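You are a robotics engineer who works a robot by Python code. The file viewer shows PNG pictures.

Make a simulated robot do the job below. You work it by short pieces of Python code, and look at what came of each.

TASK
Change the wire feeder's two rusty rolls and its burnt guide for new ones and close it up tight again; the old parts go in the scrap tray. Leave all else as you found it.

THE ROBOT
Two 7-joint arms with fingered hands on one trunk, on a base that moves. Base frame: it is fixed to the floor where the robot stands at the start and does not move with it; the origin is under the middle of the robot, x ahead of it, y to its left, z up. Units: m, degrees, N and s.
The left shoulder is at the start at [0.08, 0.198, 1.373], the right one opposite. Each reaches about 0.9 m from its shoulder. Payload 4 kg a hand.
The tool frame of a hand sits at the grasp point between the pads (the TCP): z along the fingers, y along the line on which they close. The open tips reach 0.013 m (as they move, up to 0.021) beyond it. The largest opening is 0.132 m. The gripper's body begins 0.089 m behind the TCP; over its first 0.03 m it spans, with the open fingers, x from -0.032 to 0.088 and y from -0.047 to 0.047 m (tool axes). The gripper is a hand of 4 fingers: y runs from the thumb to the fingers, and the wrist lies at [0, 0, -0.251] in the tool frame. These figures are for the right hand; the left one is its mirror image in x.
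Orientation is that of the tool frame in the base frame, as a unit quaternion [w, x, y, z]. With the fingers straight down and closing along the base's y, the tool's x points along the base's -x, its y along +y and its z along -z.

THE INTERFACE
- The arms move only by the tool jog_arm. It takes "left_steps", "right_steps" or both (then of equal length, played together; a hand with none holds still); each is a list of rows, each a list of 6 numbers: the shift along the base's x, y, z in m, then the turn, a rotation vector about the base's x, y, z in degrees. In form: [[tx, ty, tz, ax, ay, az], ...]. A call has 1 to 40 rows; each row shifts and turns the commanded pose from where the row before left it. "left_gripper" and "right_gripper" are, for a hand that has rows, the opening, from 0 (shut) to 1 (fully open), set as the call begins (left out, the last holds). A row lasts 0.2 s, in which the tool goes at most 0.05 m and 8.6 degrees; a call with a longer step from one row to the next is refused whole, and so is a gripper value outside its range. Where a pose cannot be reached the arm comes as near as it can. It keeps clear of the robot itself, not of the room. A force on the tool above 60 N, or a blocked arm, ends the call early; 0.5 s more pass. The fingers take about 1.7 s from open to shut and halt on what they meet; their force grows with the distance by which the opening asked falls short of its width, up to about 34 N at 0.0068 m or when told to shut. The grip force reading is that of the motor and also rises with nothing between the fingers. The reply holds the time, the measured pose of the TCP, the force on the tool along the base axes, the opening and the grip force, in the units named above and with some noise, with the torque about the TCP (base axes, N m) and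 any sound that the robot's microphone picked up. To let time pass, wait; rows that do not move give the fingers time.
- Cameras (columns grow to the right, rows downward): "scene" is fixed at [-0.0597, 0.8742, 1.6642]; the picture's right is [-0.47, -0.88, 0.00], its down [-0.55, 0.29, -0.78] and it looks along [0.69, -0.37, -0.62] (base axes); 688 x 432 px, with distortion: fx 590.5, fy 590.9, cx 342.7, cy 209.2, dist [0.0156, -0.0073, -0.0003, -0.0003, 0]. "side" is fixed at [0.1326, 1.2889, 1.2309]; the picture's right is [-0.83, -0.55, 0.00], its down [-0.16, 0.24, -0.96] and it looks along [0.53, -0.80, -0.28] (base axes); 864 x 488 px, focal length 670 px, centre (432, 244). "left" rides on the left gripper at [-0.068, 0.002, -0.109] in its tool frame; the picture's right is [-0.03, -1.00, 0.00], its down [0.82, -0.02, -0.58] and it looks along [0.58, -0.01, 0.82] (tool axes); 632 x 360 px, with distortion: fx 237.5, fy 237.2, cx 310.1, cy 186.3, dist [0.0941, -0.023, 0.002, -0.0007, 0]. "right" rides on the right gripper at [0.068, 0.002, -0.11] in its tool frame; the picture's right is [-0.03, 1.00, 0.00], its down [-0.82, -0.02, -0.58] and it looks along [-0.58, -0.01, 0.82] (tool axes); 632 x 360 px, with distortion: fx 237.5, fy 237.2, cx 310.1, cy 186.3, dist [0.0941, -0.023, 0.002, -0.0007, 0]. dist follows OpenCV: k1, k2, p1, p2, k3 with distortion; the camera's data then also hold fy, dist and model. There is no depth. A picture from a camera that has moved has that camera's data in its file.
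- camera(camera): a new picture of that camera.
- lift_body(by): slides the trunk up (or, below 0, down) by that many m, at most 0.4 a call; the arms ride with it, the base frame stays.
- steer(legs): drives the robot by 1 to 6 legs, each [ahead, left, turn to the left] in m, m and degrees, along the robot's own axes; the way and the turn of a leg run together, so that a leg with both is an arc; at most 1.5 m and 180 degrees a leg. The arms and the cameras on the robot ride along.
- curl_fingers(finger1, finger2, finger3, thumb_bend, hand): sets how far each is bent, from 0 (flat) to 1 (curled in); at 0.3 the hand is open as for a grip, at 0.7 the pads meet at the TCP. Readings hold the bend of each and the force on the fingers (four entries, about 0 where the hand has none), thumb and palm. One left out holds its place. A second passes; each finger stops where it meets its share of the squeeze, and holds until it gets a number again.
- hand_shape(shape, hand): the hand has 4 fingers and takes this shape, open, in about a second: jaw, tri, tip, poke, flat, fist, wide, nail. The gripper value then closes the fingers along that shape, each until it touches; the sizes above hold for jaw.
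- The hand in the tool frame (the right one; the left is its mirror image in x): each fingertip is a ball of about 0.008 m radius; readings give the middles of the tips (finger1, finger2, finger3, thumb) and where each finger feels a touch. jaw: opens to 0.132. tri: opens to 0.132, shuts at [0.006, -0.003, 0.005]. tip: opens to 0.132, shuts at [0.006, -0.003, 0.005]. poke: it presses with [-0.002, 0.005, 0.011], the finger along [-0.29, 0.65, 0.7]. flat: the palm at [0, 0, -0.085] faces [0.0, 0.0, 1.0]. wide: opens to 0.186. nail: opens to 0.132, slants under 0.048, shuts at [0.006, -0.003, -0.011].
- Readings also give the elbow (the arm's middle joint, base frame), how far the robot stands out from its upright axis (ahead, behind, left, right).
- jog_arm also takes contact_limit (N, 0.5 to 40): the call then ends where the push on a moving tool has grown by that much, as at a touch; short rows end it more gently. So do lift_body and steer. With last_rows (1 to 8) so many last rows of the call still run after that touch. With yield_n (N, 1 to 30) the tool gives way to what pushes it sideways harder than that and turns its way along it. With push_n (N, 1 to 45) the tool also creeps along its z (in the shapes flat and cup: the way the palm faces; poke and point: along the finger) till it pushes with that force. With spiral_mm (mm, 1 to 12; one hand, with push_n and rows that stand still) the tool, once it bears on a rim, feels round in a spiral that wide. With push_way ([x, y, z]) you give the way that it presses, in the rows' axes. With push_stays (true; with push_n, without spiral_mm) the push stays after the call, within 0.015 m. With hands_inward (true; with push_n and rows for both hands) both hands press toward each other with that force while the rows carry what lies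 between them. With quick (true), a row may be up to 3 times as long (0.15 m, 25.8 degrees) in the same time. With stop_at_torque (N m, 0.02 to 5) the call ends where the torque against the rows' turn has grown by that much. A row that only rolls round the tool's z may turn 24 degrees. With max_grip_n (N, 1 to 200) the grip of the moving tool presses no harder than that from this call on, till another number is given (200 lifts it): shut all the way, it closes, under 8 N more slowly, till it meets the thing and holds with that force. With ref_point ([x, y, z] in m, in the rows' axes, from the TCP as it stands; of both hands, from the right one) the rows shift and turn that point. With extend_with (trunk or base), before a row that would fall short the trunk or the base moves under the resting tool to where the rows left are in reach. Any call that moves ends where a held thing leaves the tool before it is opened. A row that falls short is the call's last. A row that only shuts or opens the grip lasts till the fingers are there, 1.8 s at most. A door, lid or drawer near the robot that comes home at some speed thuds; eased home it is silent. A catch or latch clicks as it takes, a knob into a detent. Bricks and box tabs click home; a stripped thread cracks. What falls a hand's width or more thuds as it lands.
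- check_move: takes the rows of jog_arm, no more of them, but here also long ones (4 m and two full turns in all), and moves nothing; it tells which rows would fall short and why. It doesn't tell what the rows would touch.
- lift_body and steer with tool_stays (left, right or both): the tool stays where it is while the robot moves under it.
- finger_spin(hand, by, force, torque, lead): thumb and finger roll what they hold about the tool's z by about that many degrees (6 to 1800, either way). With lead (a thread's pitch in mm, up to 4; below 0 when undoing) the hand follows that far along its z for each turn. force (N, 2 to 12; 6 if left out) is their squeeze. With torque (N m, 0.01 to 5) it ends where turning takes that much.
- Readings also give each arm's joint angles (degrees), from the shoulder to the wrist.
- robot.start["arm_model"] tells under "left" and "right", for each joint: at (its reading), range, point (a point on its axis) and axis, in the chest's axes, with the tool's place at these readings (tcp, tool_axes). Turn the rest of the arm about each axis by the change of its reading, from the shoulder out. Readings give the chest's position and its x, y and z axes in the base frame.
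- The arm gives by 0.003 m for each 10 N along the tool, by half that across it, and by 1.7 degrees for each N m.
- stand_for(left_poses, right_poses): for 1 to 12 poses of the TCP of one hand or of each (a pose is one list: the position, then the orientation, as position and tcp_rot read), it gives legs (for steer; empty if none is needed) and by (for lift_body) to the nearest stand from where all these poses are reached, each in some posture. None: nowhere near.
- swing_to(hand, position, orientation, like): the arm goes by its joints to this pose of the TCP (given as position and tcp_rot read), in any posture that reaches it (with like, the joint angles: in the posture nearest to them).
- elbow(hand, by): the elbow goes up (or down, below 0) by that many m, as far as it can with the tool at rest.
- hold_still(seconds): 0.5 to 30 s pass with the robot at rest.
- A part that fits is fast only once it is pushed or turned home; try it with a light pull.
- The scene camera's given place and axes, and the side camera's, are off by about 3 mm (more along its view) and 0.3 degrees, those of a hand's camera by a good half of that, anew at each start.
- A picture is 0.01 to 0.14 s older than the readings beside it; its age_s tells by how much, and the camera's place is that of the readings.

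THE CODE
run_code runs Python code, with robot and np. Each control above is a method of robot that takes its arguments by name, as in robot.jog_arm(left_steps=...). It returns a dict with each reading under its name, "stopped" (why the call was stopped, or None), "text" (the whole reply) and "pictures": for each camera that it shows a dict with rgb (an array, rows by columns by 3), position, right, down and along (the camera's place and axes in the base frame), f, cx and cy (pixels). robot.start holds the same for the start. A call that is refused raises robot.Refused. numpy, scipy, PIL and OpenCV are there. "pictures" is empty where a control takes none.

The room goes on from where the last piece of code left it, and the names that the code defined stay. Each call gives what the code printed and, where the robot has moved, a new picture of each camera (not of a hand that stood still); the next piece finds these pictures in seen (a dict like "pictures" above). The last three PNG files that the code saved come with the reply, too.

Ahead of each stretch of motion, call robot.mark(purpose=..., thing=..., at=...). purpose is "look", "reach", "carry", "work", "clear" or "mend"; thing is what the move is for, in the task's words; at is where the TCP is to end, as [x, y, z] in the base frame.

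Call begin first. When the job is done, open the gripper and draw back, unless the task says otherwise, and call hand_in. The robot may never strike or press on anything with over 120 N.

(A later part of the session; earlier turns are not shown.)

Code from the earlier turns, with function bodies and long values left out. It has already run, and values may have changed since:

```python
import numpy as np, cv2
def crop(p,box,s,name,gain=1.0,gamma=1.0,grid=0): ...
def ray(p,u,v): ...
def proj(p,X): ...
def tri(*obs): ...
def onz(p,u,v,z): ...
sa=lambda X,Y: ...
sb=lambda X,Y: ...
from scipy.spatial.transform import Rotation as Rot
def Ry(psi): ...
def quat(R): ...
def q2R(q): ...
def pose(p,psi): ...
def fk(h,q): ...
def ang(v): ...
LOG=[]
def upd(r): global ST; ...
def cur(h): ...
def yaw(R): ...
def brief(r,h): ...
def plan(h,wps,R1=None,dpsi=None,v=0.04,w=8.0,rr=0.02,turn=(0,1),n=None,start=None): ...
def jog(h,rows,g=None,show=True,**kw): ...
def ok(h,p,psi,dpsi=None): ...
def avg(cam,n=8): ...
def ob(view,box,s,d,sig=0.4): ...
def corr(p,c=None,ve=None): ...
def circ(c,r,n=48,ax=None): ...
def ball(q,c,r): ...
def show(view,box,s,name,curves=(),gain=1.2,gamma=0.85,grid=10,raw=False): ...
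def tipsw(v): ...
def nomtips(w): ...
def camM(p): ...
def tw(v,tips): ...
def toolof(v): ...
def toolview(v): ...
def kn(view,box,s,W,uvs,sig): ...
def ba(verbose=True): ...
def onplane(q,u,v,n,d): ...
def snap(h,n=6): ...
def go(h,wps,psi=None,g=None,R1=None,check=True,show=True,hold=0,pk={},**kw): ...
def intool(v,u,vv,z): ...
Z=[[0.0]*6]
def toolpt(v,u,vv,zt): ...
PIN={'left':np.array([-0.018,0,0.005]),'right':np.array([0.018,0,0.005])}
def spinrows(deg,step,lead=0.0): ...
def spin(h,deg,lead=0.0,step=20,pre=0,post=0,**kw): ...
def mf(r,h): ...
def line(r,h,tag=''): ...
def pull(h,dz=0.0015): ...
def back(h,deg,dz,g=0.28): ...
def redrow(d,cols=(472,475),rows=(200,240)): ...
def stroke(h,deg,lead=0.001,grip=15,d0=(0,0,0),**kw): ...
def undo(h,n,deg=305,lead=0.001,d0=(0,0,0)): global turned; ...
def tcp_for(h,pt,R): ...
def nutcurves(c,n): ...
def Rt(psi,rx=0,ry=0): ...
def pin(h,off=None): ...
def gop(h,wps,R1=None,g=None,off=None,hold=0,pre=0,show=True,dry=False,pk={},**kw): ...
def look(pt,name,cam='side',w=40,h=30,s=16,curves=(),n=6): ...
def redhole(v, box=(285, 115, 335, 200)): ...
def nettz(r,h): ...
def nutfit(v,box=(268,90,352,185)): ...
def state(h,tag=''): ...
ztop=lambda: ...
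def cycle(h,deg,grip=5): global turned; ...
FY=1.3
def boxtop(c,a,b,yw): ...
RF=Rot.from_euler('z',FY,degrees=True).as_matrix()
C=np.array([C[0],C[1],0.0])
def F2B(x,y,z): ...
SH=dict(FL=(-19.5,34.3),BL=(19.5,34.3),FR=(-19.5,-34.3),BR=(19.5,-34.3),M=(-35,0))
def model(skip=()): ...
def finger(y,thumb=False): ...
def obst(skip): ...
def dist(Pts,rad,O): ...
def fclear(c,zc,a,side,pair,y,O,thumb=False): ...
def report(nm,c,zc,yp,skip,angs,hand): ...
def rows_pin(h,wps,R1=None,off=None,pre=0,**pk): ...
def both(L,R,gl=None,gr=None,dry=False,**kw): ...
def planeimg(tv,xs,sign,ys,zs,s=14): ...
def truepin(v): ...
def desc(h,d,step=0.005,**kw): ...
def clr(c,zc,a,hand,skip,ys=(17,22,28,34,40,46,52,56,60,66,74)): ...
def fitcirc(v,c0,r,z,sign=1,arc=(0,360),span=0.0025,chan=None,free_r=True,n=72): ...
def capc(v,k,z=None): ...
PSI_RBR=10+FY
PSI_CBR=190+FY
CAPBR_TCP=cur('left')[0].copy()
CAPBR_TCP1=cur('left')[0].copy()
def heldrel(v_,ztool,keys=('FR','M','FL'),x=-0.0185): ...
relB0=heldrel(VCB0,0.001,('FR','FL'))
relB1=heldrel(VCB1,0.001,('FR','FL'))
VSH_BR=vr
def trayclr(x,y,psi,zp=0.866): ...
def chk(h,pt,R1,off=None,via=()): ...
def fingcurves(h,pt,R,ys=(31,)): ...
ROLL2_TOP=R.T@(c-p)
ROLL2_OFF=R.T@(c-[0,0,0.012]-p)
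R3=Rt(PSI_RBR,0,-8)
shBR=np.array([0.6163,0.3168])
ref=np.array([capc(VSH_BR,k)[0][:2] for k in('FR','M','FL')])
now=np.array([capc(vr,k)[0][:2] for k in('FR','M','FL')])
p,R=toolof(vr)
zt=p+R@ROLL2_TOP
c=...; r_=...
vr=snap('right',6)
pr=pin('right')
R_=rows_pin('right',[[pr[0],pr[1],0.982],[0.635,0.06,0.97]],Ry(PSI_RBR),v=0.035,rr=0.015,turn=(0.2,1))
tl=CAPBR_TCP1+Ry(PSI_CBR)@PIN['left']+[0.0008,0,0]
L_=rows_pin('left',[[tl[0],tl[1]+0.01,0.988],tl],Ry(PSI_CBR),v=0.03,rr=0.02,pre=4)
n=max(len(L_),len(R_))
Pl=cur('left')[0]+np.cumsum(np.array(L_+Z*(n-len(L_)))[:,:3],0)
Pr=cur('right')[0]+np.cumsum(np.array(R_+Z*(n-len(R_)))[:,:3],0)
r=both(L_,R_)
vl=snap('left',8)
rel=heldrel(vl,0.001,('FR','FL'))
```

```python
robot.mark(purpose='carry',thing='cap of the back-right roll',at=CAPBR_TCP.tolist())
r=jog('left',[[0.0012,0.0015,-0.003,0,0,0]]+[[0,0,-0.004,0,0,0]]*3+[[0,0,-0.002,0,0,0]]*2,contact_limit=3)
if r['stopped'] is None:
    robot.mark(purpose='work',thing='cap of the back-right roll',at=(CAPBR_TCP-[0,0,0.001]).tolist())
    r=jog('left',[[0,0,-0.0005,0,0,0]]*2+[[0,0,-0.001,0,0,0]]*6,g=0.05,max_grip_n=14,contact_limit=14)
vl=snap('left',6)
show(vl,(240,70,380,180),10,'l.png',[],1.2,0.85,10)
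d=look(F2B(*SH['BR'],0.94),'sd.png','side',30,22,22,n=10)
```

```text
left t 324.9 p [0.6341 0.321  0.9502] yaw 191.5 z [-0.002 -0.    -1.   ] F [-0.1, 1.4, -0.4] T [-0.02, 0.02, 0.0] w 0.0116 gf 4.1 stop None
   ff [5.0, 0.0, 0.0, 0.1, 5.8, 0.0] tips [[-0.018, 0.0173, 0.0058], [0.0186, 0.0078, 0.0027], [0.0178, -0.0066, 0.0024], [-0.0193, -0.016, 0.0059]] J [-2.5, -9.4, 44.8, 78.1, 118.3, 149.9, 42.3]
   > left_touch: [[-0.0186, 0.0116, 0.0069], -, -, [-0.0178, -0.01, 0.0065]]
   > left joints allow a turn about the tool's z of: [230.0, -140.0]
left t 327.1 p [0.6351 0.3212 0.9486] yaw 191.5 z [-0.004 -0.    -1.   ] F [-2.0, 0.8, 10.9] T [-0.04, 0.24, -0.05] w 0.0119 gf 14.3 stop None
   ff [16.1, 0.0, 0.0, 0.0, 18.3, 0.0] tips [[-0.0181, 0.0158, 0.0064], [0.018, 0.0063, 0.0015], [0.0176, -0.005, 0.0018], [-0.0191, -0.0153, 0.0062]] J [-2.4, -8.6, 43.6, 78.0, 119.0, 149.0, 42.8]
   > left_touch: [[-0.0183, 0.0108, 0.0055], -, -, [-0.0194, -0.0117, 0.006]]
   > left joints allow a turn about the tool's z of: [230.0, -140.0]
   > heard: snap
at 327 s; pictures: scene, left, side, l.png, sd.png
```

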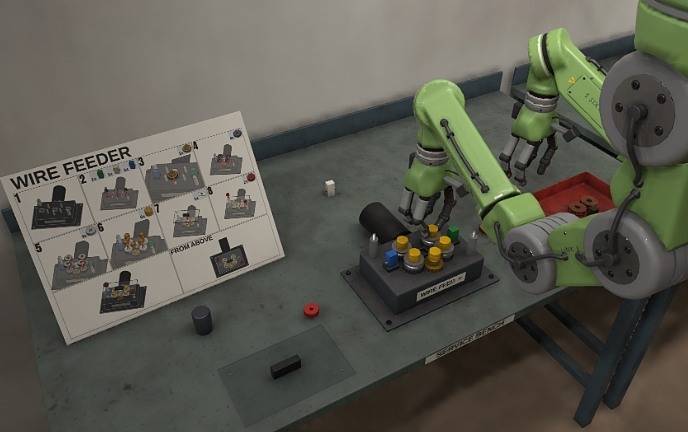

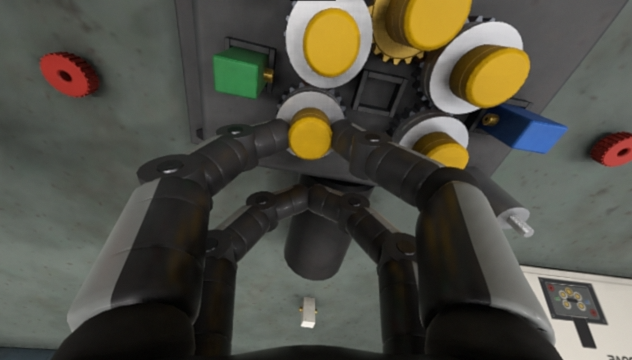

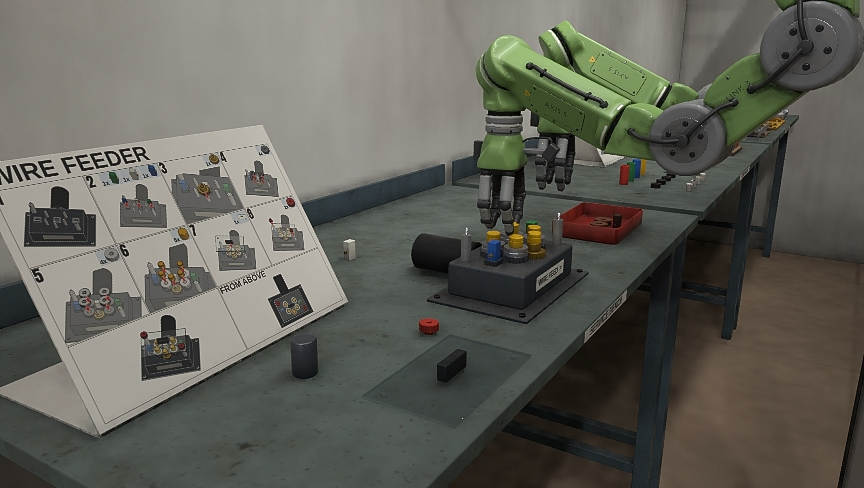

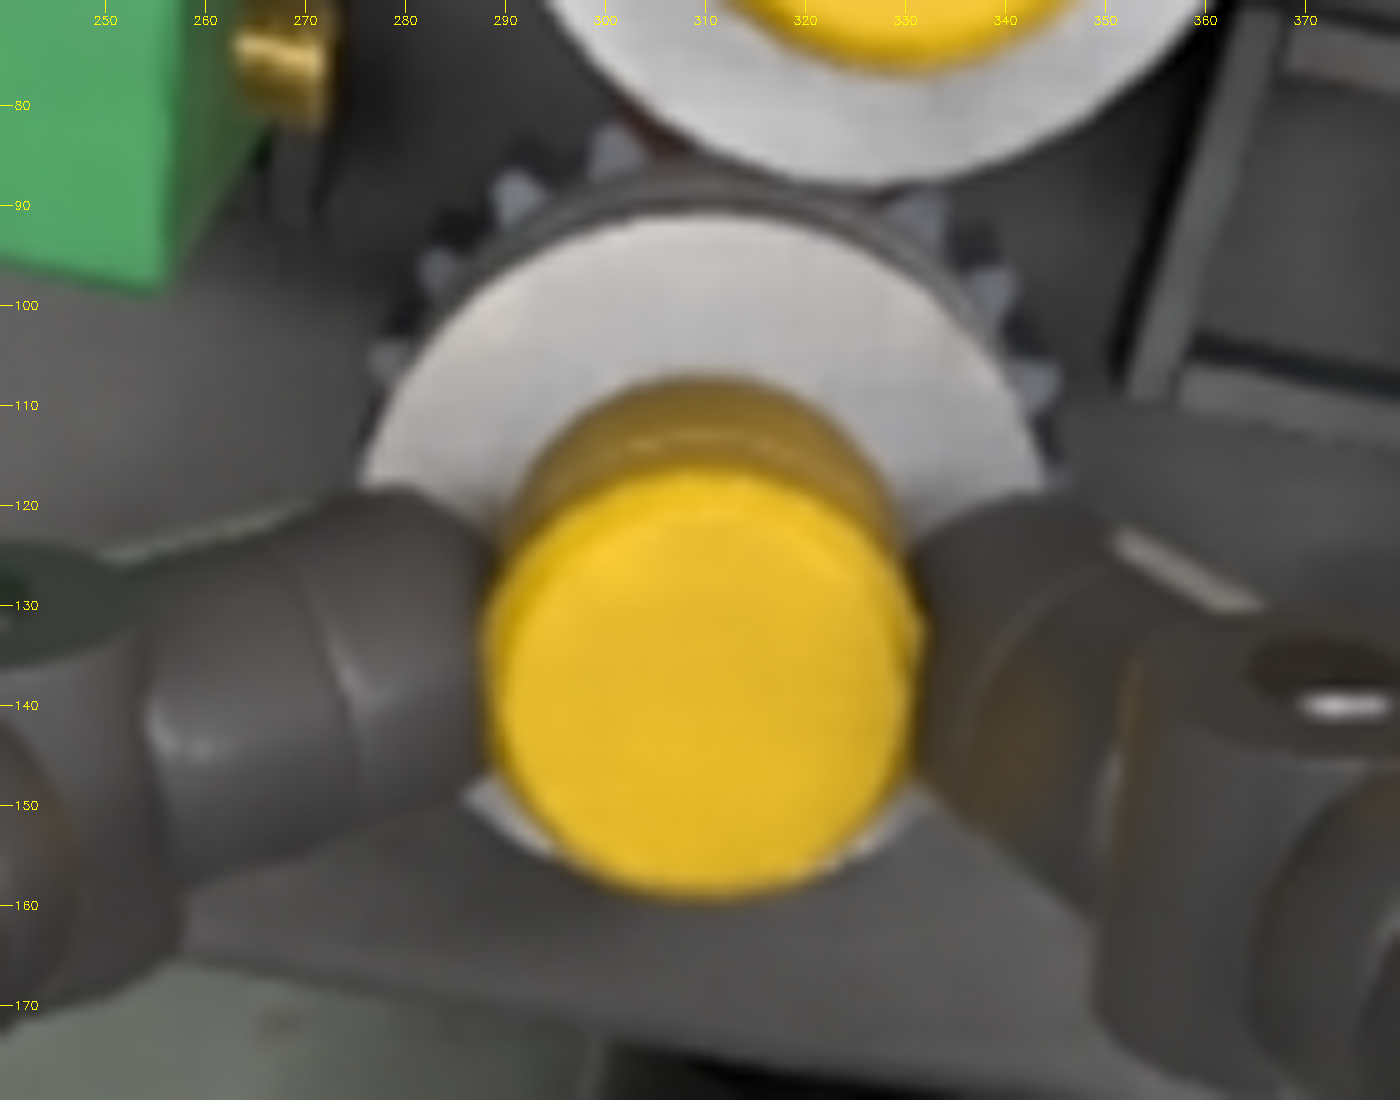

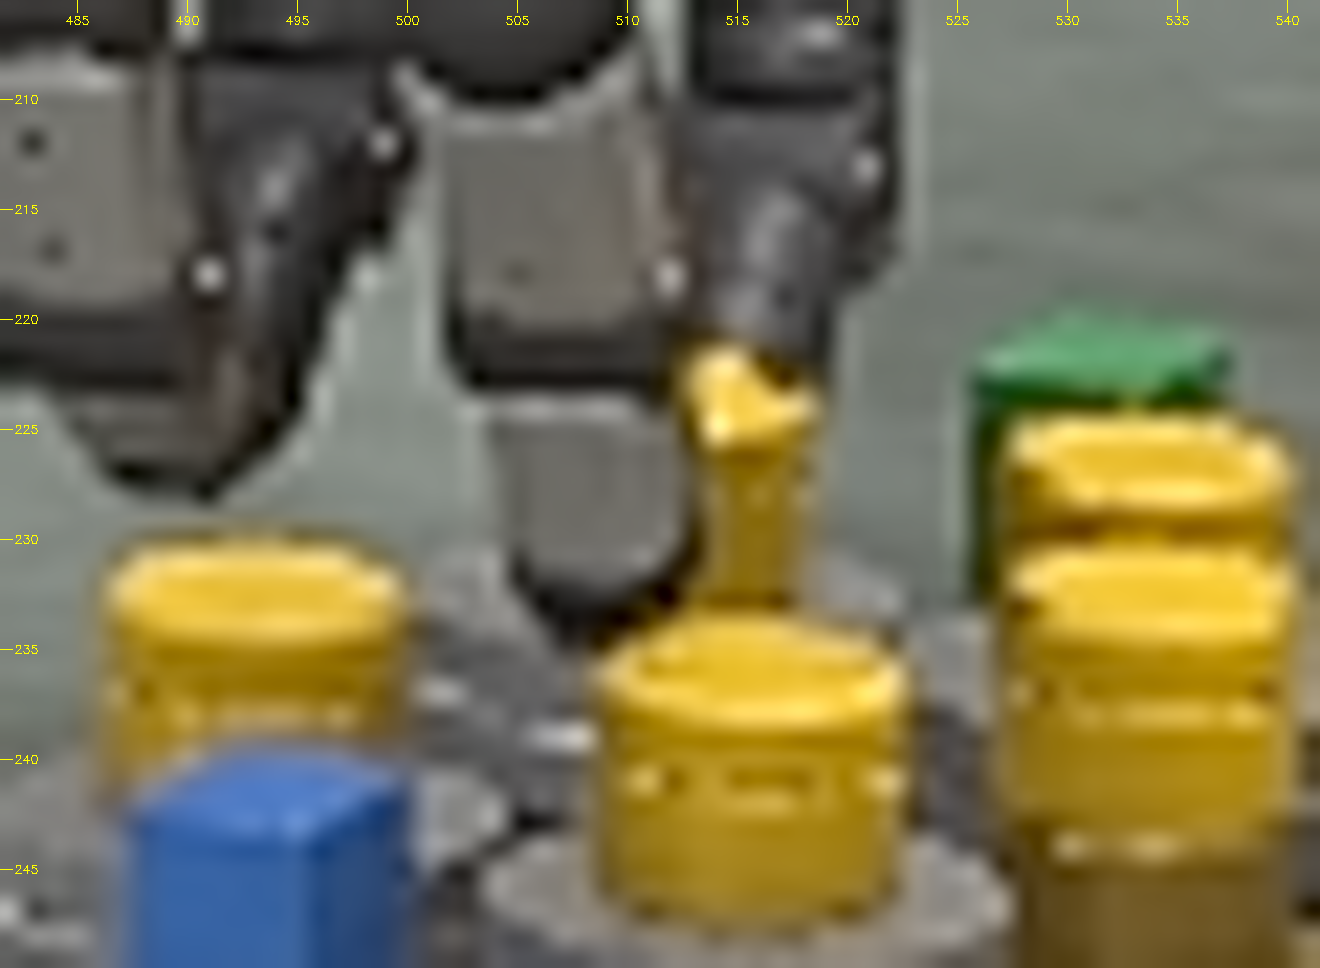

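```python
vg=snap('left',12)
gN=np.array([0.9178,0.3812,0.8855])
cur_=[boxtop(gN,0.007,0.008,yw) for yw in(0,)]
show(vg,(285,285,335,340),18,'l.png',cur_,1.1,0.9,5)
d=look(gN-[0,0,0.017],'sd.png','side',20,18,26,curves=cur_,n=10)
def RL(psi,th): return Rt(psi,0,th)   # left hand: th>0 leans the fingers toward the idle pair
print(RL(180,20)[:,2],RL(0,20)[:,2])
up=[[0.617,0.3177,0.985]]
for psi,th in((182,14),(182,18),(182,22),(182,26),(2,-10),(2,-14),(2,-18),(2,-22)):
    rows=rows_pin('left',up+[[0.85,0.38,0.95],[gN[0],gN[1],0.90],[gN[0],gN[1],0.879]],RL(psi,th),v=0.045,dpsi=psi-191)
    t=robot.check_move(left_steps=rows)['text'].split('\n')[0];print(psi,th,len(rows),t[:230])
```

```text
[ 0.342  -0.     -0.9397] [-0.342   0.     -0.9397]
182 14 11 left hand would fall short: row 9, 10 (row 9: the arm is stretched; short by 0.027 m and 1.0 degrees; the last pose is in reach with the trunk moved by -0.15 m; with extend_with the robot looks for a place from which the rows are 
182 18 11 left hand would fall short: row 9, 10 (row 9: the arm is stretched; short by 0.011 m and 1.0 degrees; the last pose is in reach with the trunk moved by -0.1 m; with extend_with the robot looks for a place from which the rows are i
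182 22 11 left hand would fall short: row 10 (row 10: joint 5 at its end (1 is at the shoulder); short by 0.017 m and 1.0 degrees; the last pose is in reach with the trunk moved by -0.05 m; with extend_with the robot looks for a place from 
182 26 11 left hand would fall short: row 10, 11 (row 10: joint 5 at its end (1 is at the shoulder); short by 0.005 m and 0.0 degrees; another posture of the arm reaches the last pose; with extend_with the robot looks for a place from which
2 -10 27 left hand would fall short: row 24, 25, 27 (row 24: the arm is stretched; short by 0.017 m and 8.0 degrees; the last pose is in reach with the trunk moved by -0.1 m; with extend_with the robot looks for a place from which the rows
2 -14 27 left hand would fall short: row 25, 27 (row 25: the arm is stretched; short by 0.016 m and 8.0 degrees; the last pose is in reach with the trunk moved by -0.05 m; with extend_with the robot looks for a place from which the rows ar
2 -18 27 every row is in reach
2 -22 27 every row is in reach
at 327 s; pictures: scene, side, l.png, sd.png
```

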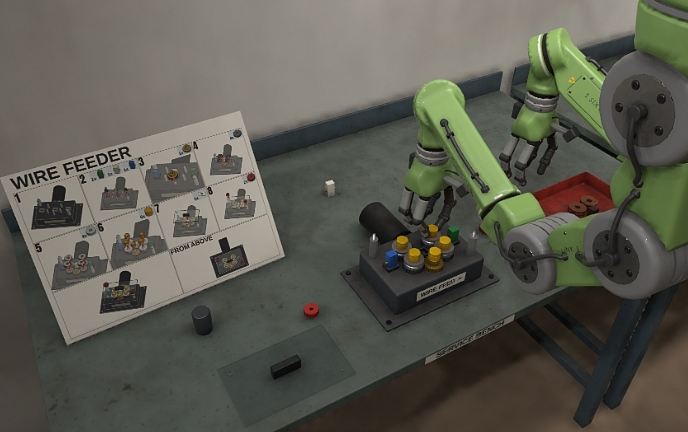

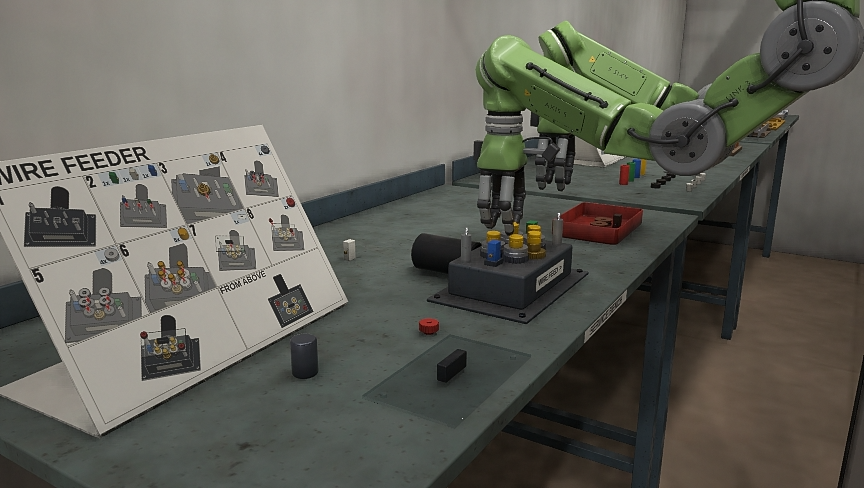

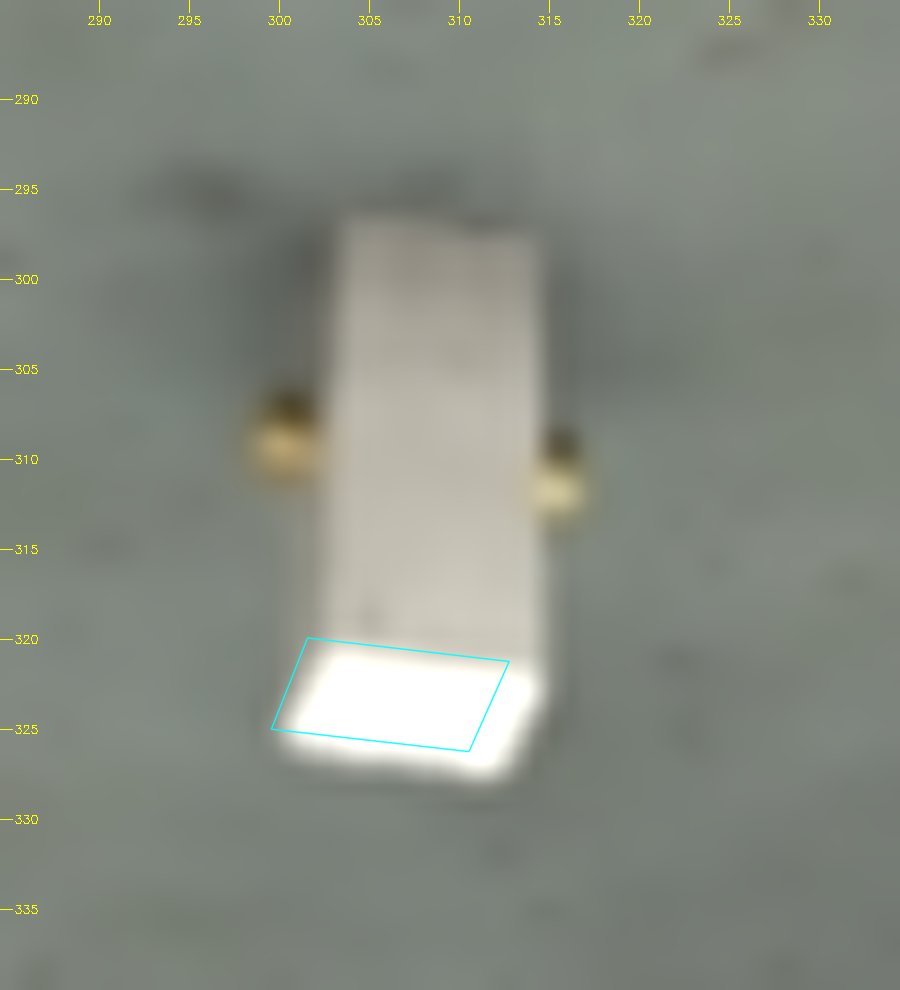

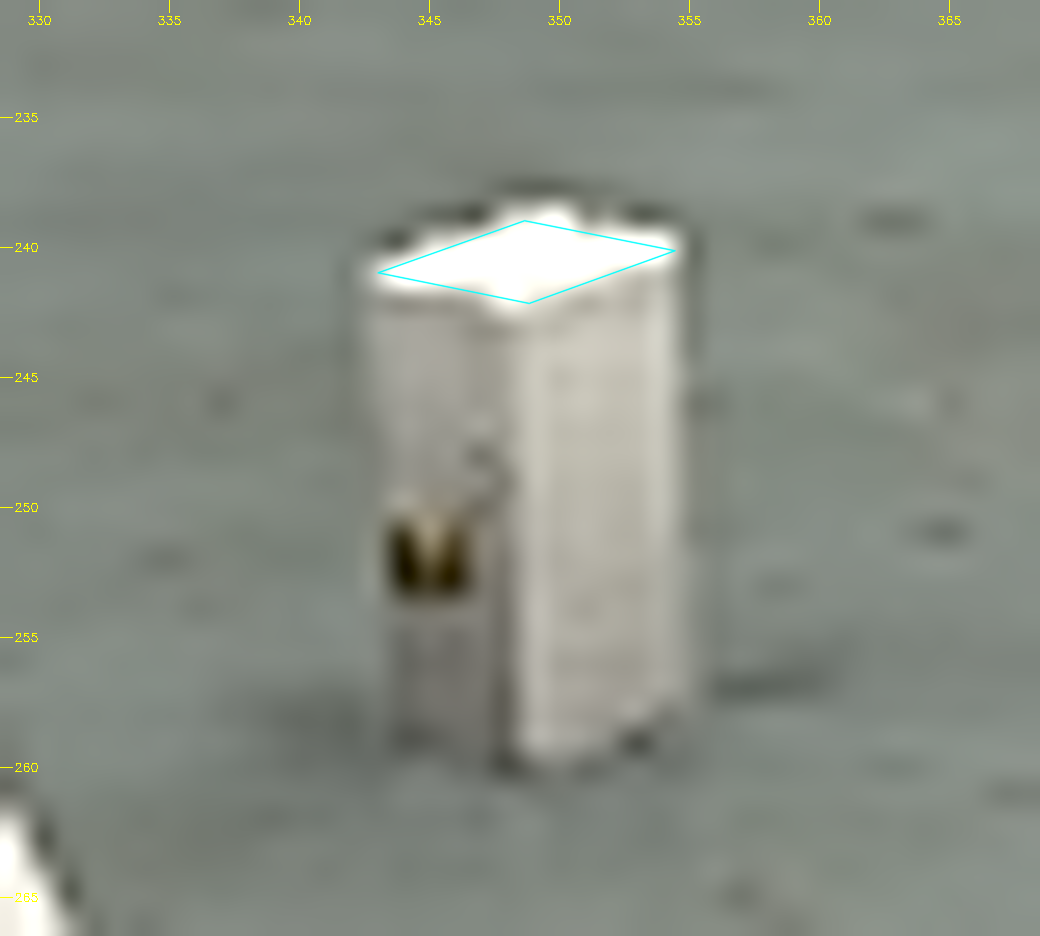

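```python
def chain(h,segs,off=None,v=0.06,w=14):
    """segs: list of (way points, R, dpsi or None); returns TCP rows and the row index at each segment's end"""
    off=PIN[h] if off is None else np.array(off)
    p0,R0=cur(h);p=p0+R0@off;R=R0.copy();out=[];ends=[]
    for wps,R1,dpsi in segs:
        rows=plan(h,wps,R1,dpsi=dpsi,start=(p,R),v=v,w=w)
        for r_ in rows:
            Rn=Rot.from_rotvec(r_[3:],degrees=True).as_matrix()@R
            out.append([float(x) for x in np.array(r_[:3])-(Rn-R)@off]+list(r_[3:]));R=Rn;p=p+r_[:3]
        ends.append(len(out))
    return out,ends
def tst(h,segs,**k):
    rows,e=chain(h,segs,**k);t=robot.check_move(**{h+'_steps':rows})['text'].split('\n')[0];return e,t[:260]
S=F2B(0,0,0.941);Su=S+[0,0,0.048]
for psi,th in((181,15),(181,20),(181,26),(1,-18),(181,-18)):
    print('socket',psi,th,tst('left',[([up[0],[0.64,0.35,0.99]],RL(psi,th),psi-191),([Su,S],RL(psi,th),0)],v=0.03))
G=np.r_[gN[:2],0.880]
for psi,th,rx in((177,22,0),(177,24,0),(177,28,0),(177,32,0),(177,22,5),(177,22,-5),(177,22,10),(177,22,-10)):
    R1=Rt(psi,rx,th);z=R1[:,2]
    print('guide',psi,th,rx,tst('left',[([up[0],[0.8,0.38,0.96],G-z*0.04],R1,psi-191),([G],R1,0)],v=0.03))
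```

```text
socket 181 15 ([4, 9], 'every row is in reach')
socket 181 20 ([4, 9], 'every row is in reach')
socket 181 26 ([4, 9], 'every row is in reach')
socket 1 -18 ([17, 22], 'every row is in reach')
socket 181 -18 ([4, 9], 'every row is in reach')
guide 177 22 0 ([14, 16], 'left hand would fall short: row 15, 16 (row 15: joint 5 at its end (1 is at the shoulder); short by 0.006 m and 0.0 degrees; the last pose is in reach with the trunk moved by -0.05 m; with extend_with the robot looks for a place from which the rows are in reac')
guide 177 24 0 ([14, 16], 'left hand would fall short: row 15, 16 (row 15: joint 5 at its end (1 is at the shoulder); short by 0.005 m and 0.0 degrees; the last pose is in reach with the trunk moved by -0.05 m; with extend_with the robot looks for a place from which the rows are in reac')
guide 177 28 0 ([14, 16], 'left hand would fall short: row 15, 16 (row 15: joint 5 at its end (1 is at the shoulder); short by 0.01 m and 0.0 degrees; another posture of the arm reaches the last pose; with extend_with the robot looks for a place from which the rows are in reach)')
guide 177 32 0 ([14, 16], 'left hand would fall short: row 15, 16 (row 15: joint 5 at its end (1 is at the shoulder); short by 0.018 m and 0.0 degrees; another posture of the arm reaches the last pose; with extend_with the robot looks for a place from which the rows are in reach)')
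guide 177 22 5 ([14, 16], 'left hand would fall short: row 16 (row 16: the arm is stretched; short by 0.014 m and 0.0 degrees; the last pose is in reach with the trunk moved by -0.05 m; with extend_with the robot looks for a place from which the rows are in reach)')
guide 177 22 -5 ([14, 16], 'left hand would fall short: row 13, 14, 15, 16 (row 13: joint 5 at its end (1 is at the shoulder); short by 0.013 m and 1.0 degrees; the last pose is in reach with the trunk moved by -0.05 m; with extend_with the robot looks for a place from which the rows are')
guide 177 22 10 ([14, 16], 'left hand would fall short: row 16 (row 16: the arm is stretched; short by 0.014 m and 0.0 degrees; the last pose is in reach with the trunk moved by -0.05 m; with extend_with the robot looks for a place from which the rows are in reach)')
guide 177 22 -10 ([14, 16], 'left hand would fall short: row 12, 13, 14, 15, 16 (row 12: joint 5 at its end (1 is at the shoulder); short by 0.021 m and 2.0 degrees; the last pose is in reach with the trunk moved by -0.1 m; with extend_with the robot looks for a place from which the rows ')
at 327 s; pictures: scene, side
```

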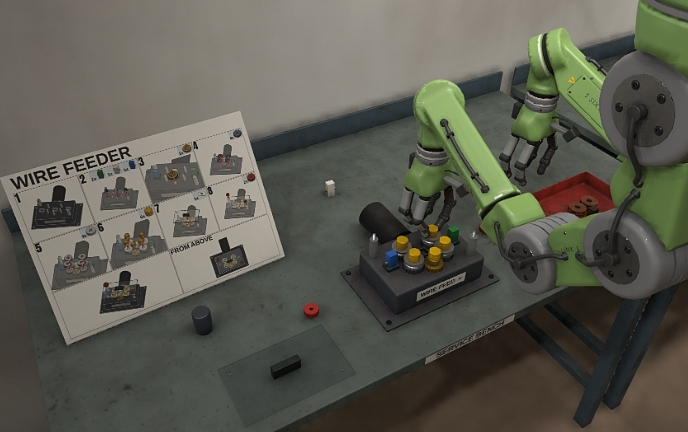

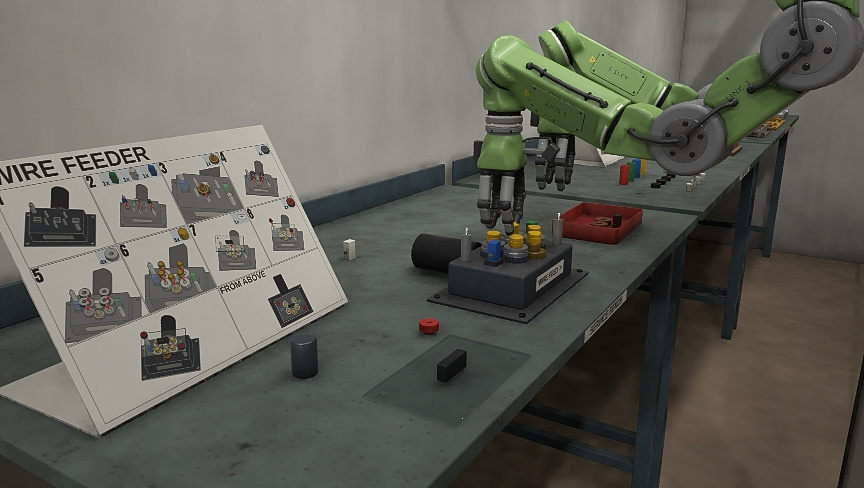

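```python
def tclear(pt,R,h,yp,yi,skip):
    O=obst(skip);tcp=np.array(pt)-R@PIN[h];res=[]
    for x,y in((PIN[h][0],yp),(-PIN[h][0],yi)):
        for s in(1,-1):
            P_,rd=finger(y,thumb=(s<0 and x==PIN[h][0]))
            W=tcp+np.c_[np.full(len(P_),x),s*P_[:,0]*1e-3,P_[:,1]*1e-3]@R.T
            Fq=(W-C)@RF*1e3;Fq[:,2]=(W[:,2]-0.9)*1e3;res.append(dist(Fq,rd,O))
    return res
print(C,RF)
for th in(0,15,18,22,26,30):
    for zz in(0.941,0.943):
        print(th,zz,'shut',tclear(F2B(0,0,zz),RL(180+FY,th),'left',14,8,('guide',)),'open',tclear(F2B(0,0,zz),RL(180+FY,th),'left',19,19,('guide',)))
G=np.r_[gN[:2]+[0.001,0.001],0.8805]
for psi,th,rx in((177,24,3),(177,25,4),(177,26,3),(177,26,5),(177,28,3),(177,28,5),(177,30,6)):
    R1=Rt(psi,rx,th);z=R1[:,2]
    print('guide',psi,th,rx,tst('left',[([up[0],[0.8,0.38,0.96],G-z*0.04],R1,psi-191),([G],R1,0)],v=0.03)[1][:120])
```

```text
[0.5951 0.3511 0.    ] [[ 0.9997 -0.0227  0.    ]
 [ 0.0227  0.9997  0.    ]
 [ 0.      0.      1.    ]]
0 0.941 shut [(3.8, 'capFR'), (5.9, 'capBL'), (3.8, 'capBR'), (3.8, 'capBL')] open [(2.4, 'capFR'), (3.6, 'rollFL'), (-0.3, 'capBR'), (-0.3, 'capBL')]
0 0.943 shut [(4.8, 'capBR'), (6.6, 'capFL'), (4.9, 'capBR'), (4.9, 'capBL')] open [(3.1, 'capFR'), (4.3, 'capFL'), (0.6, 'capBR'), (0.6, 'capBL')]
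15 0.941 shut [(1.0, 'capFR'), (3.1, 'capFL'), (7.3, 'capBR'), (7.3, 'capBL')] open [(-0.3, 'capFR'), (1.0, 'capFL'), (2.2, 'capBR'), (2.2, 'capBL')]
15 0.943 shut [(2.1, 'capFR'), (4.2, 'capFL'), (8.9, 'capBR'), (8.9, 'capBL')] open [(0.7, 'capFR'), (2.1, 'capFL'), (3.6, 'capBR'), (3.6, 'capBL')]
18 0.941 shut [(0.4, 'capFR'), (2.5, 'capFL'), (8.2, 'capBR'), (8.2, 'capBL')] open [(-0.9, 'capFR'), (0.5, 'capFL'), (3.0, 'capBR'), (3.0, 'capBL')]
18 0.943 shut [(1.6, 'capFR'), (3.7, 'capFL'), (9.7, 'capBR'), (9.7, 'capBL')] open [(0.2, 'capFR'), (1.6, 'capFL'), (4.3, 'capBR'), (4.3, 'capBL')]
22 0.941 shut [(-0.4, 'capFR'), (1.7, 'capFL'), (9.4, 'capBR'), (9.4, 'capBL')] open [(-1.7, 'capFR'), (-0.3, 'capFL'), (4.0, 'capBR'), (4.0, 'capBL')]
22 0.943 shut [(0.8, 'capFR'), (3.1, 'capFL'), (10.9, 'capBR'), (10.9, 'capBL')] open [(-0.5, 'capFR'), (0.8, 'capFL'), (5.5, 'capBR'), (5.5, 'capBL')]
26 0.941 shut [(-1.2, 'capFR'), (0.9, 'capFL'), (10.5, 'capBR'), (10.5, 'capBL')] open [(-2.6, 'capFR'), (-1.0, 'capFL'), (5.2, 'capBR'), (5.2, 'capBL')]
26 0.943 shut [(0.1, 'capFR'), (2.3, 'capFL'), (12.2, 'capBR'), (12.2, 'capBL')] open [(-1.2, 'capFR'), (0.1, 'capFL'), (6.6, 'capBR'), (6.6, 'capBL')]
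30 0.941 shut [(-2.0, 'capFR'), (0.0, 'capFL'), (11.8, 'capBR'), (11.8, 'capBL')] open [(-3.4, 'capFR'), (-1.8, 'capFL'), (6.3, 'capBR'), (6.3, 'capBL')]
30 0.943 shut [(-0.7, 'capFR'), (1.5, 'capFL'), (13.4, 'capBR'), (13.4, 'capBL')] open [(-1.9, 'capFR'), (-0.6, 'capFL'), (7.9, 'capBR'), (7.9, 'capBL')]
guide 177 24 3 left hand would fall short: row 16 (row 16: joint 5 at its end (1 is at the shoulder); short by 0.008 m and 0.0 degrees;
guide 177 25 4 every row is in reach
guide 177 26 3 every row is in reach
guide 177 26 5 every row is in reach
guide 177 28 3 every row is in reach
guide 177 28 5 every row is in reach
guide 177 30 6 every row is in reach
at 327 s; pictures: scene, side
```

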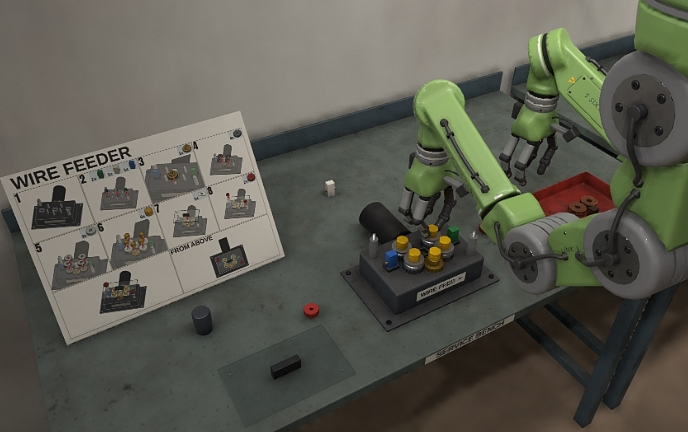

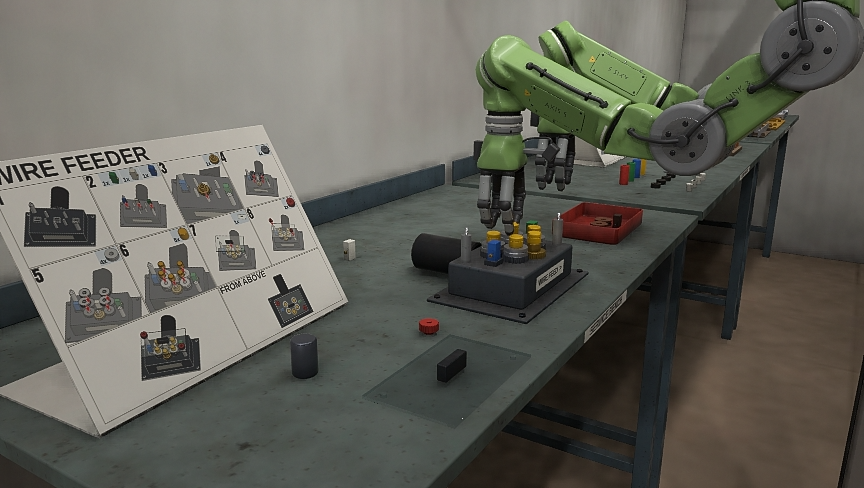

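```python
RG=Rt(178.8,4,28);print(RG.round(3))
G=np.r_[gN[:2]+[0.0035,0.001],0.8815]
for dx in(0.0,0.006): print(tst('left',[([up[0],[0.8,0.38,0.97],G+[-0.012,0,0.035]],RG,-12),([G+[dx,0,0]],RG,0)],v=0.03)[1][:120])
robot.mark(purpose='clear',thing='cap of the back-right roll',at=[0.635,0.321,0.953])
r=jog('left',[[0,0,0.003,0,0,0],[0,0,0.002,0,0,0]],g=0.25,show=False);line(r,'left');print(r['left_fingertips'])
pl=pin('left')
robot.mark(purpose='reach',thing='new guide',at=(G+[-0.012,0,0.035]-RG@PIN['left']).tolist())
r=gop('left',[[pl[0],pl[1],0.98],[0.8,0.375,0.97],G+[-0.012,0,0.032]],RG,pk=dict(v=0.03,rr=0.02,turn=(0.15,0.95)))
vl=snap('left',10)
show(vl,(270,70,350,170),11,'l.png',[boxtop(gN,0.007,0.008,-3)],1.0,1.0,5)
```

```text
[[ 0.883  0.012  0.47 ]
 [-0.018 -0.998  0.06 ]
 [ 0.469 -0.062 -0.881]]
every row is in reach
every row is in reach
 t 327.9 [0.635  0.321  0.9488] yaw 191 F [0.1, -0.2, -0.1] mean None T [-0.01, 0.0, 0.02] ff [0.0, 0.0, 0.0, 0.0, 0.0, 0.1] J7 42.7  []
[[-0.0175, 0.0208, 0.0055], [0.0173, 0.0124, 0.0035], [0.0186, -0.0108, 0.0024], [-0.0183, -0.021, 0.0062]]
left t 331.3 p [0.9225 0.3825 0.9263] yaw 180.6 z [ 0.473  0.063 -0.879] F [0.3, 0.3, 0.6] T [0.01, 0.0, -0.01] w 0.0339 gf 0.0 stop None
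   ff [0.0, 0.0, 0.1, 0.1, 0.1, 0.1] tips [[-0.0181, 0.0246, 0.0051], [0.0176, 0.0248, 0.0053], [0.0177, -0.0239, 0.0047], [-0.019, -0.0254, 0.0048]] J [3.0, 40.5, 5.2, 46.5, 156.6, 75.0, 66.2]
   > left joints allow a turn about the tool's z of: [240.0, -100.0]
at 331 s; pictures: scene, left, side, l.png
```

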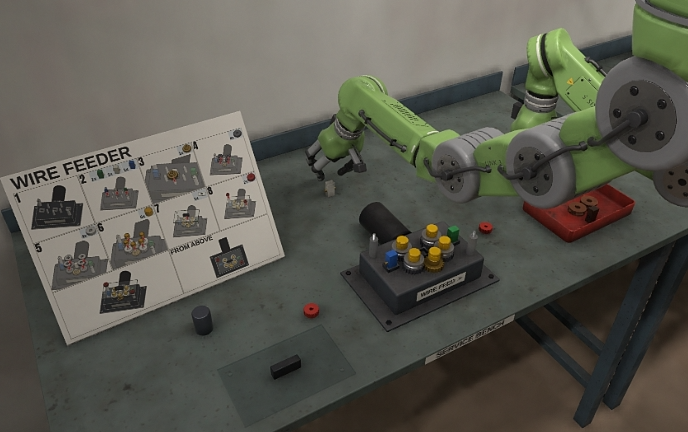

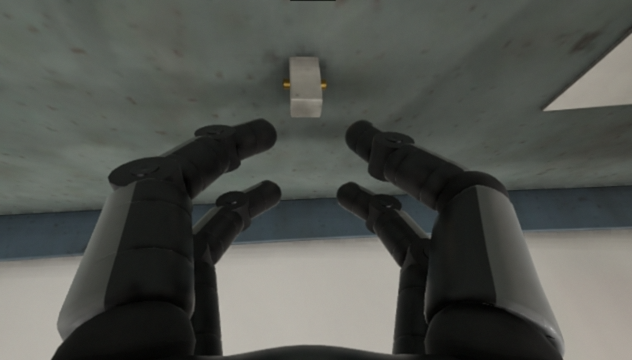

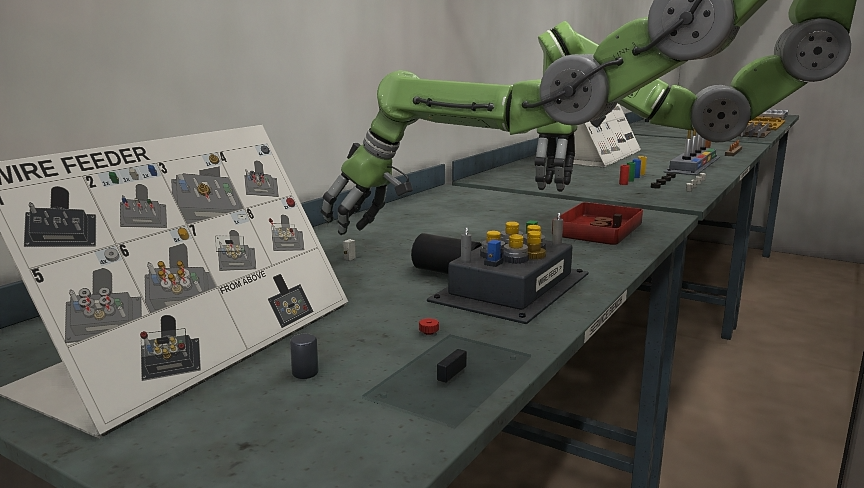

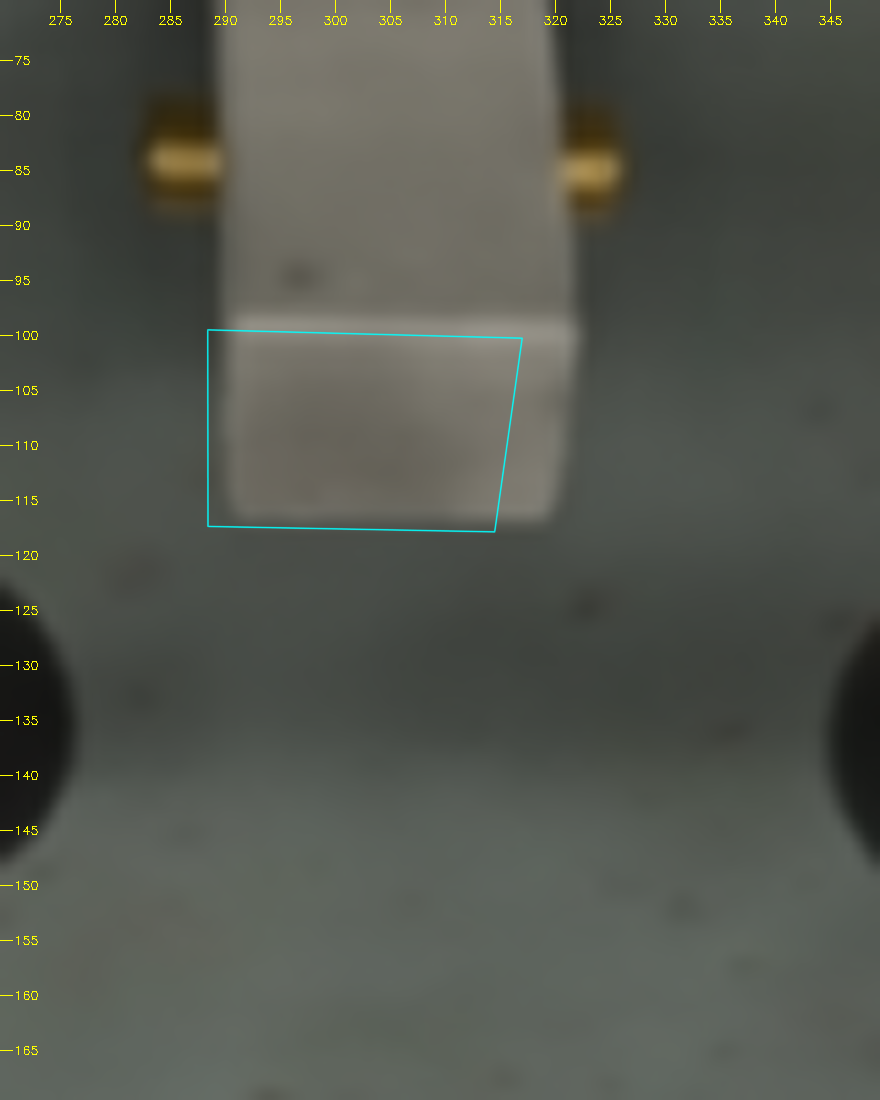

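```python
from scipy.ndimage import map_coordinates
from scipy.optimize import least_squares
def edgefit(v,edges_fn,x0,chan=(1/3,1/3,1/3),span=3.0,n=12,scale=None,its=4):
    """edges_fn(x)-> list of (A,B,sign): 3D segments; sign: +1/-1 brightness step along the image normal, 0 any"""
    q=corr(v);g=v['rgbf']@np.array(chan,float);x=np.array(x0,float)
    for it in range(its):
        obs=[]
        for i,(A,B,sg) in enumerate(edges_fn(x)):
            for t in np.linspace(0.15,0.85,n):
                uv=proj(q,[A+(B-A)*t,A+(B-A)*(t+0.01)]);tg=uv[1]-uv[0];tg/=np.linalg.norm(tg);nm=np.array([-tg[1],tg[0]])
                s=np.linspace(-span,span,61);P_=uv[0]+np.outer(s,nm);pr=map_coordinates(g,[P_[:,1],P_[:,0]],order=3,mode='nearest')
                d=np.gradient(pr);d=np.abs(d) if sg==0 else sg*d;k=int(np.argmax(d))
                if 0<k<60: obs.append((i,t,P_[k],nm))
        def f(x):
            E=edges_fn(x);X=np.array([E[i][0]+(E[i][1]-E[i][0])*t for i,t,_,_ in obs]);uv=proj(q,X)
            return np.array([(u-o[2])@o[3] for u,o in zip(uv,obs)])
        s=least_squares(f,x,loss='soft_l1',f_scale=0.2,x_scale=scale if scale is not None else 1.0);x=s.x
    return x,float(np.median(abs(s.fun))),len(obs)
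def gbox(c,Rg,a,b,h):
    P=lambda i,j,k:np.array(c)+Rg@np.array([i*a,j*b,-k*h]);return P
def gedges(P):
    return [(P(-1,-1,0),P(-1,-1,0.3),0),(P(-1,-1,0.7),P(-1,-1,1),0),(P(-1,1,0),P(-1,1,0.3),0),(P(-1,1,0.7),P(-1,1,1),0),(P(-1,-1,1),P(-1,1,1),0),(P(1,-1,0),P(1,1,0),0),(P(-1,-1,0),P(1,-1,0),0),(P(-1,1,0),P(1,1,0),0),(P(-1,-1,0),P(-1,1,0),0)]
Rz=lambda a:Rot.from_euler('z',a,degrees=True).as_matrix()
fn=lambda x:gedges(gbox([x[0]*1e-3,x[1]*1e-3,0.851+x[5]*1e-3],Rz(x[2]),x[3]*1e-3,x[4]*1e-3,x[5]*1e-3))
x,e,n=edgefit(vl,fn,[917,382.8,-3,7,9,34.5]);print(x,e,n);GX=x;VGN=vl
show(vl,(275,45,340,125),13,'l.png',[np.array([A,B]) for A,B,_ in fn(x)],1.4,0.9,5);print(truepin(vl),pin('left'))
# the socket, from the earlier view of the empty feeder
show(VSH_BR,(330,50,400,115),14,'r.png',[boxtop(F2B(0,0,0.917)+[-0.0005,-0.0008,0],0.0078,0.0098,FY)],2.2,0.8,5)
```

```text
[916.8468 382.959   -1.1914   7.1216   8.9928  34.2064] 0.0992044771632388 108
[0.9079 0.3842 0.9126] [0.909  0.3832 0.9134]
at 331 s; pictures: l.png, r.png
```

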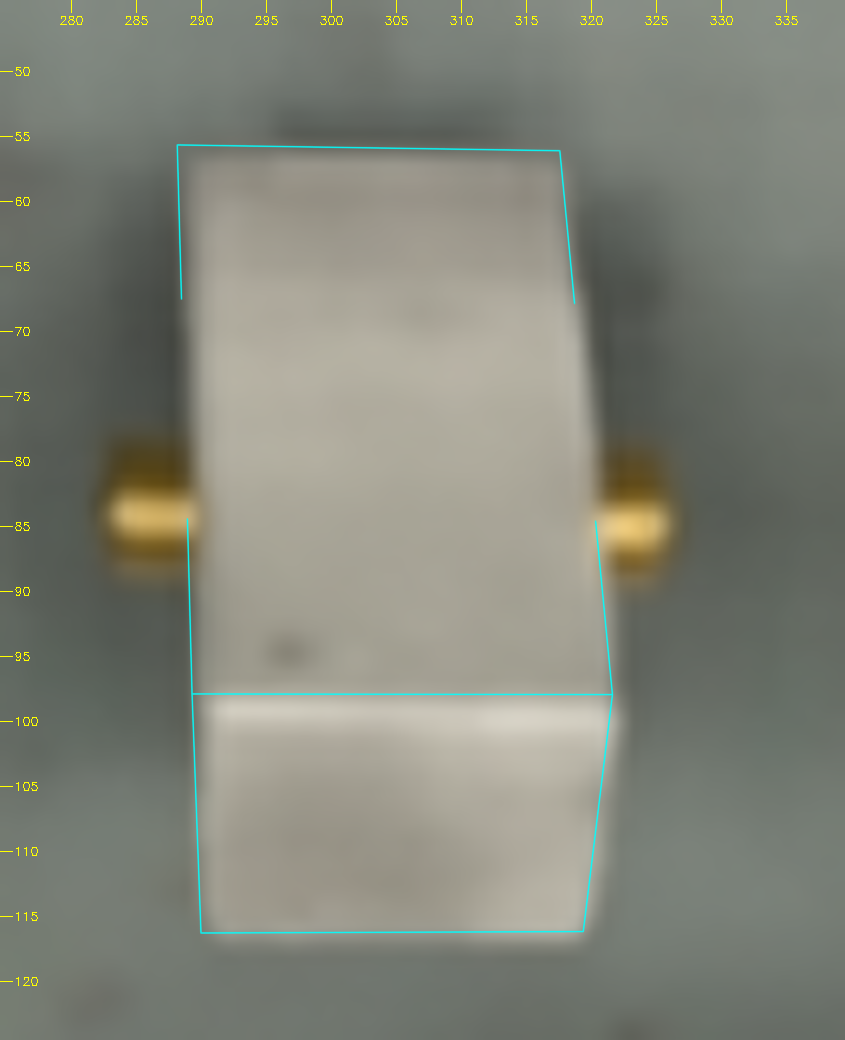

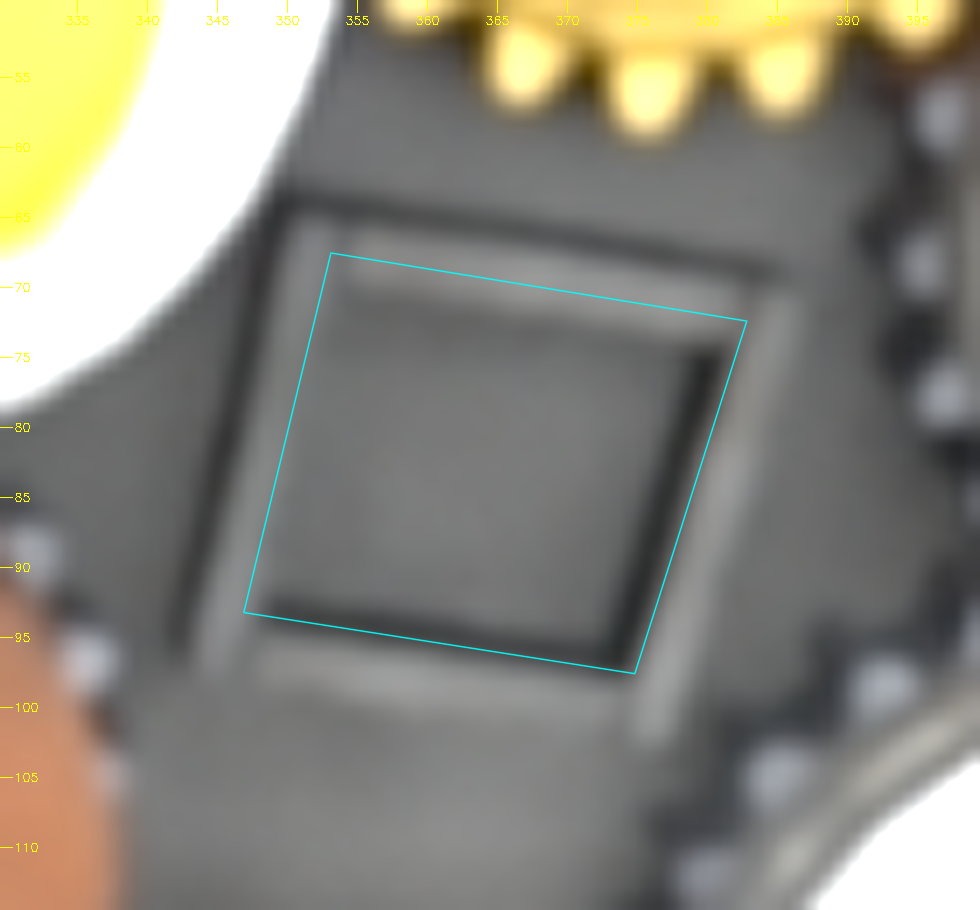

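```python
RG=Rt(176.9,4,28)
d=np.array([0.9190,0.3830,0.8815])-truepin(vl);print(d)
r=gop('left',[pin('left')+d*[0.6,1,0.55],pin('left')+d],RG,pk=dict(v=0.008,rr=0.004))
vl=snap('left',10)
fn2=lambda x:gedges(gbox([x[0]*1e-3,x[1]*1e-3,x[3]*1e-3],Rz(x[2]),0.00712,0.009,0.0342))
x,e,n=edgefit(vl,fn2,[916.8,383,-1.2,885.2]);print(x,e,n,truepin(vl),pin('left'))
show(vl,(260,70,360,170),11,'l.png',[np.array([A,B]) for A,B,_ in fn2(x)],1.4,0.9,5)
```

```text
[ 0.0111 -0.0012 -0.0311]
left t 333.7 p [0.934  0.3815 0.8933] yaw 178.5 z [ 0.474  0.043 -0.879] F [-0.4, 0.6, -0.6] T [-0.01, -0.02, 0.01] w 0.0339 gf 0.0 stop None
   ff [0.0, 0.1, 0.0, 0.1, 0.1, 0.0] tips [[-0.0181, 0.0246, 0.0051], [0.0176, 0.0248, 0.0053], [0.0177, -0.0239, 0.0047], [-0.019, -0.0254, 0.0048]] J [3.2, 49.4, -2.2, 34.9, 161.8, 62.8, 68.0]
   > left joints allow a turn about the tool's z of: [240.0, -100.0]
[916.2093 382.7027  -2.7654 884.7316] 0.40762717620878136 108 [0.9183 0.3825 0.8807] [0.9205 0.3826 0.8804]
at 334 s; pictures: scene, left, side, l.png
```

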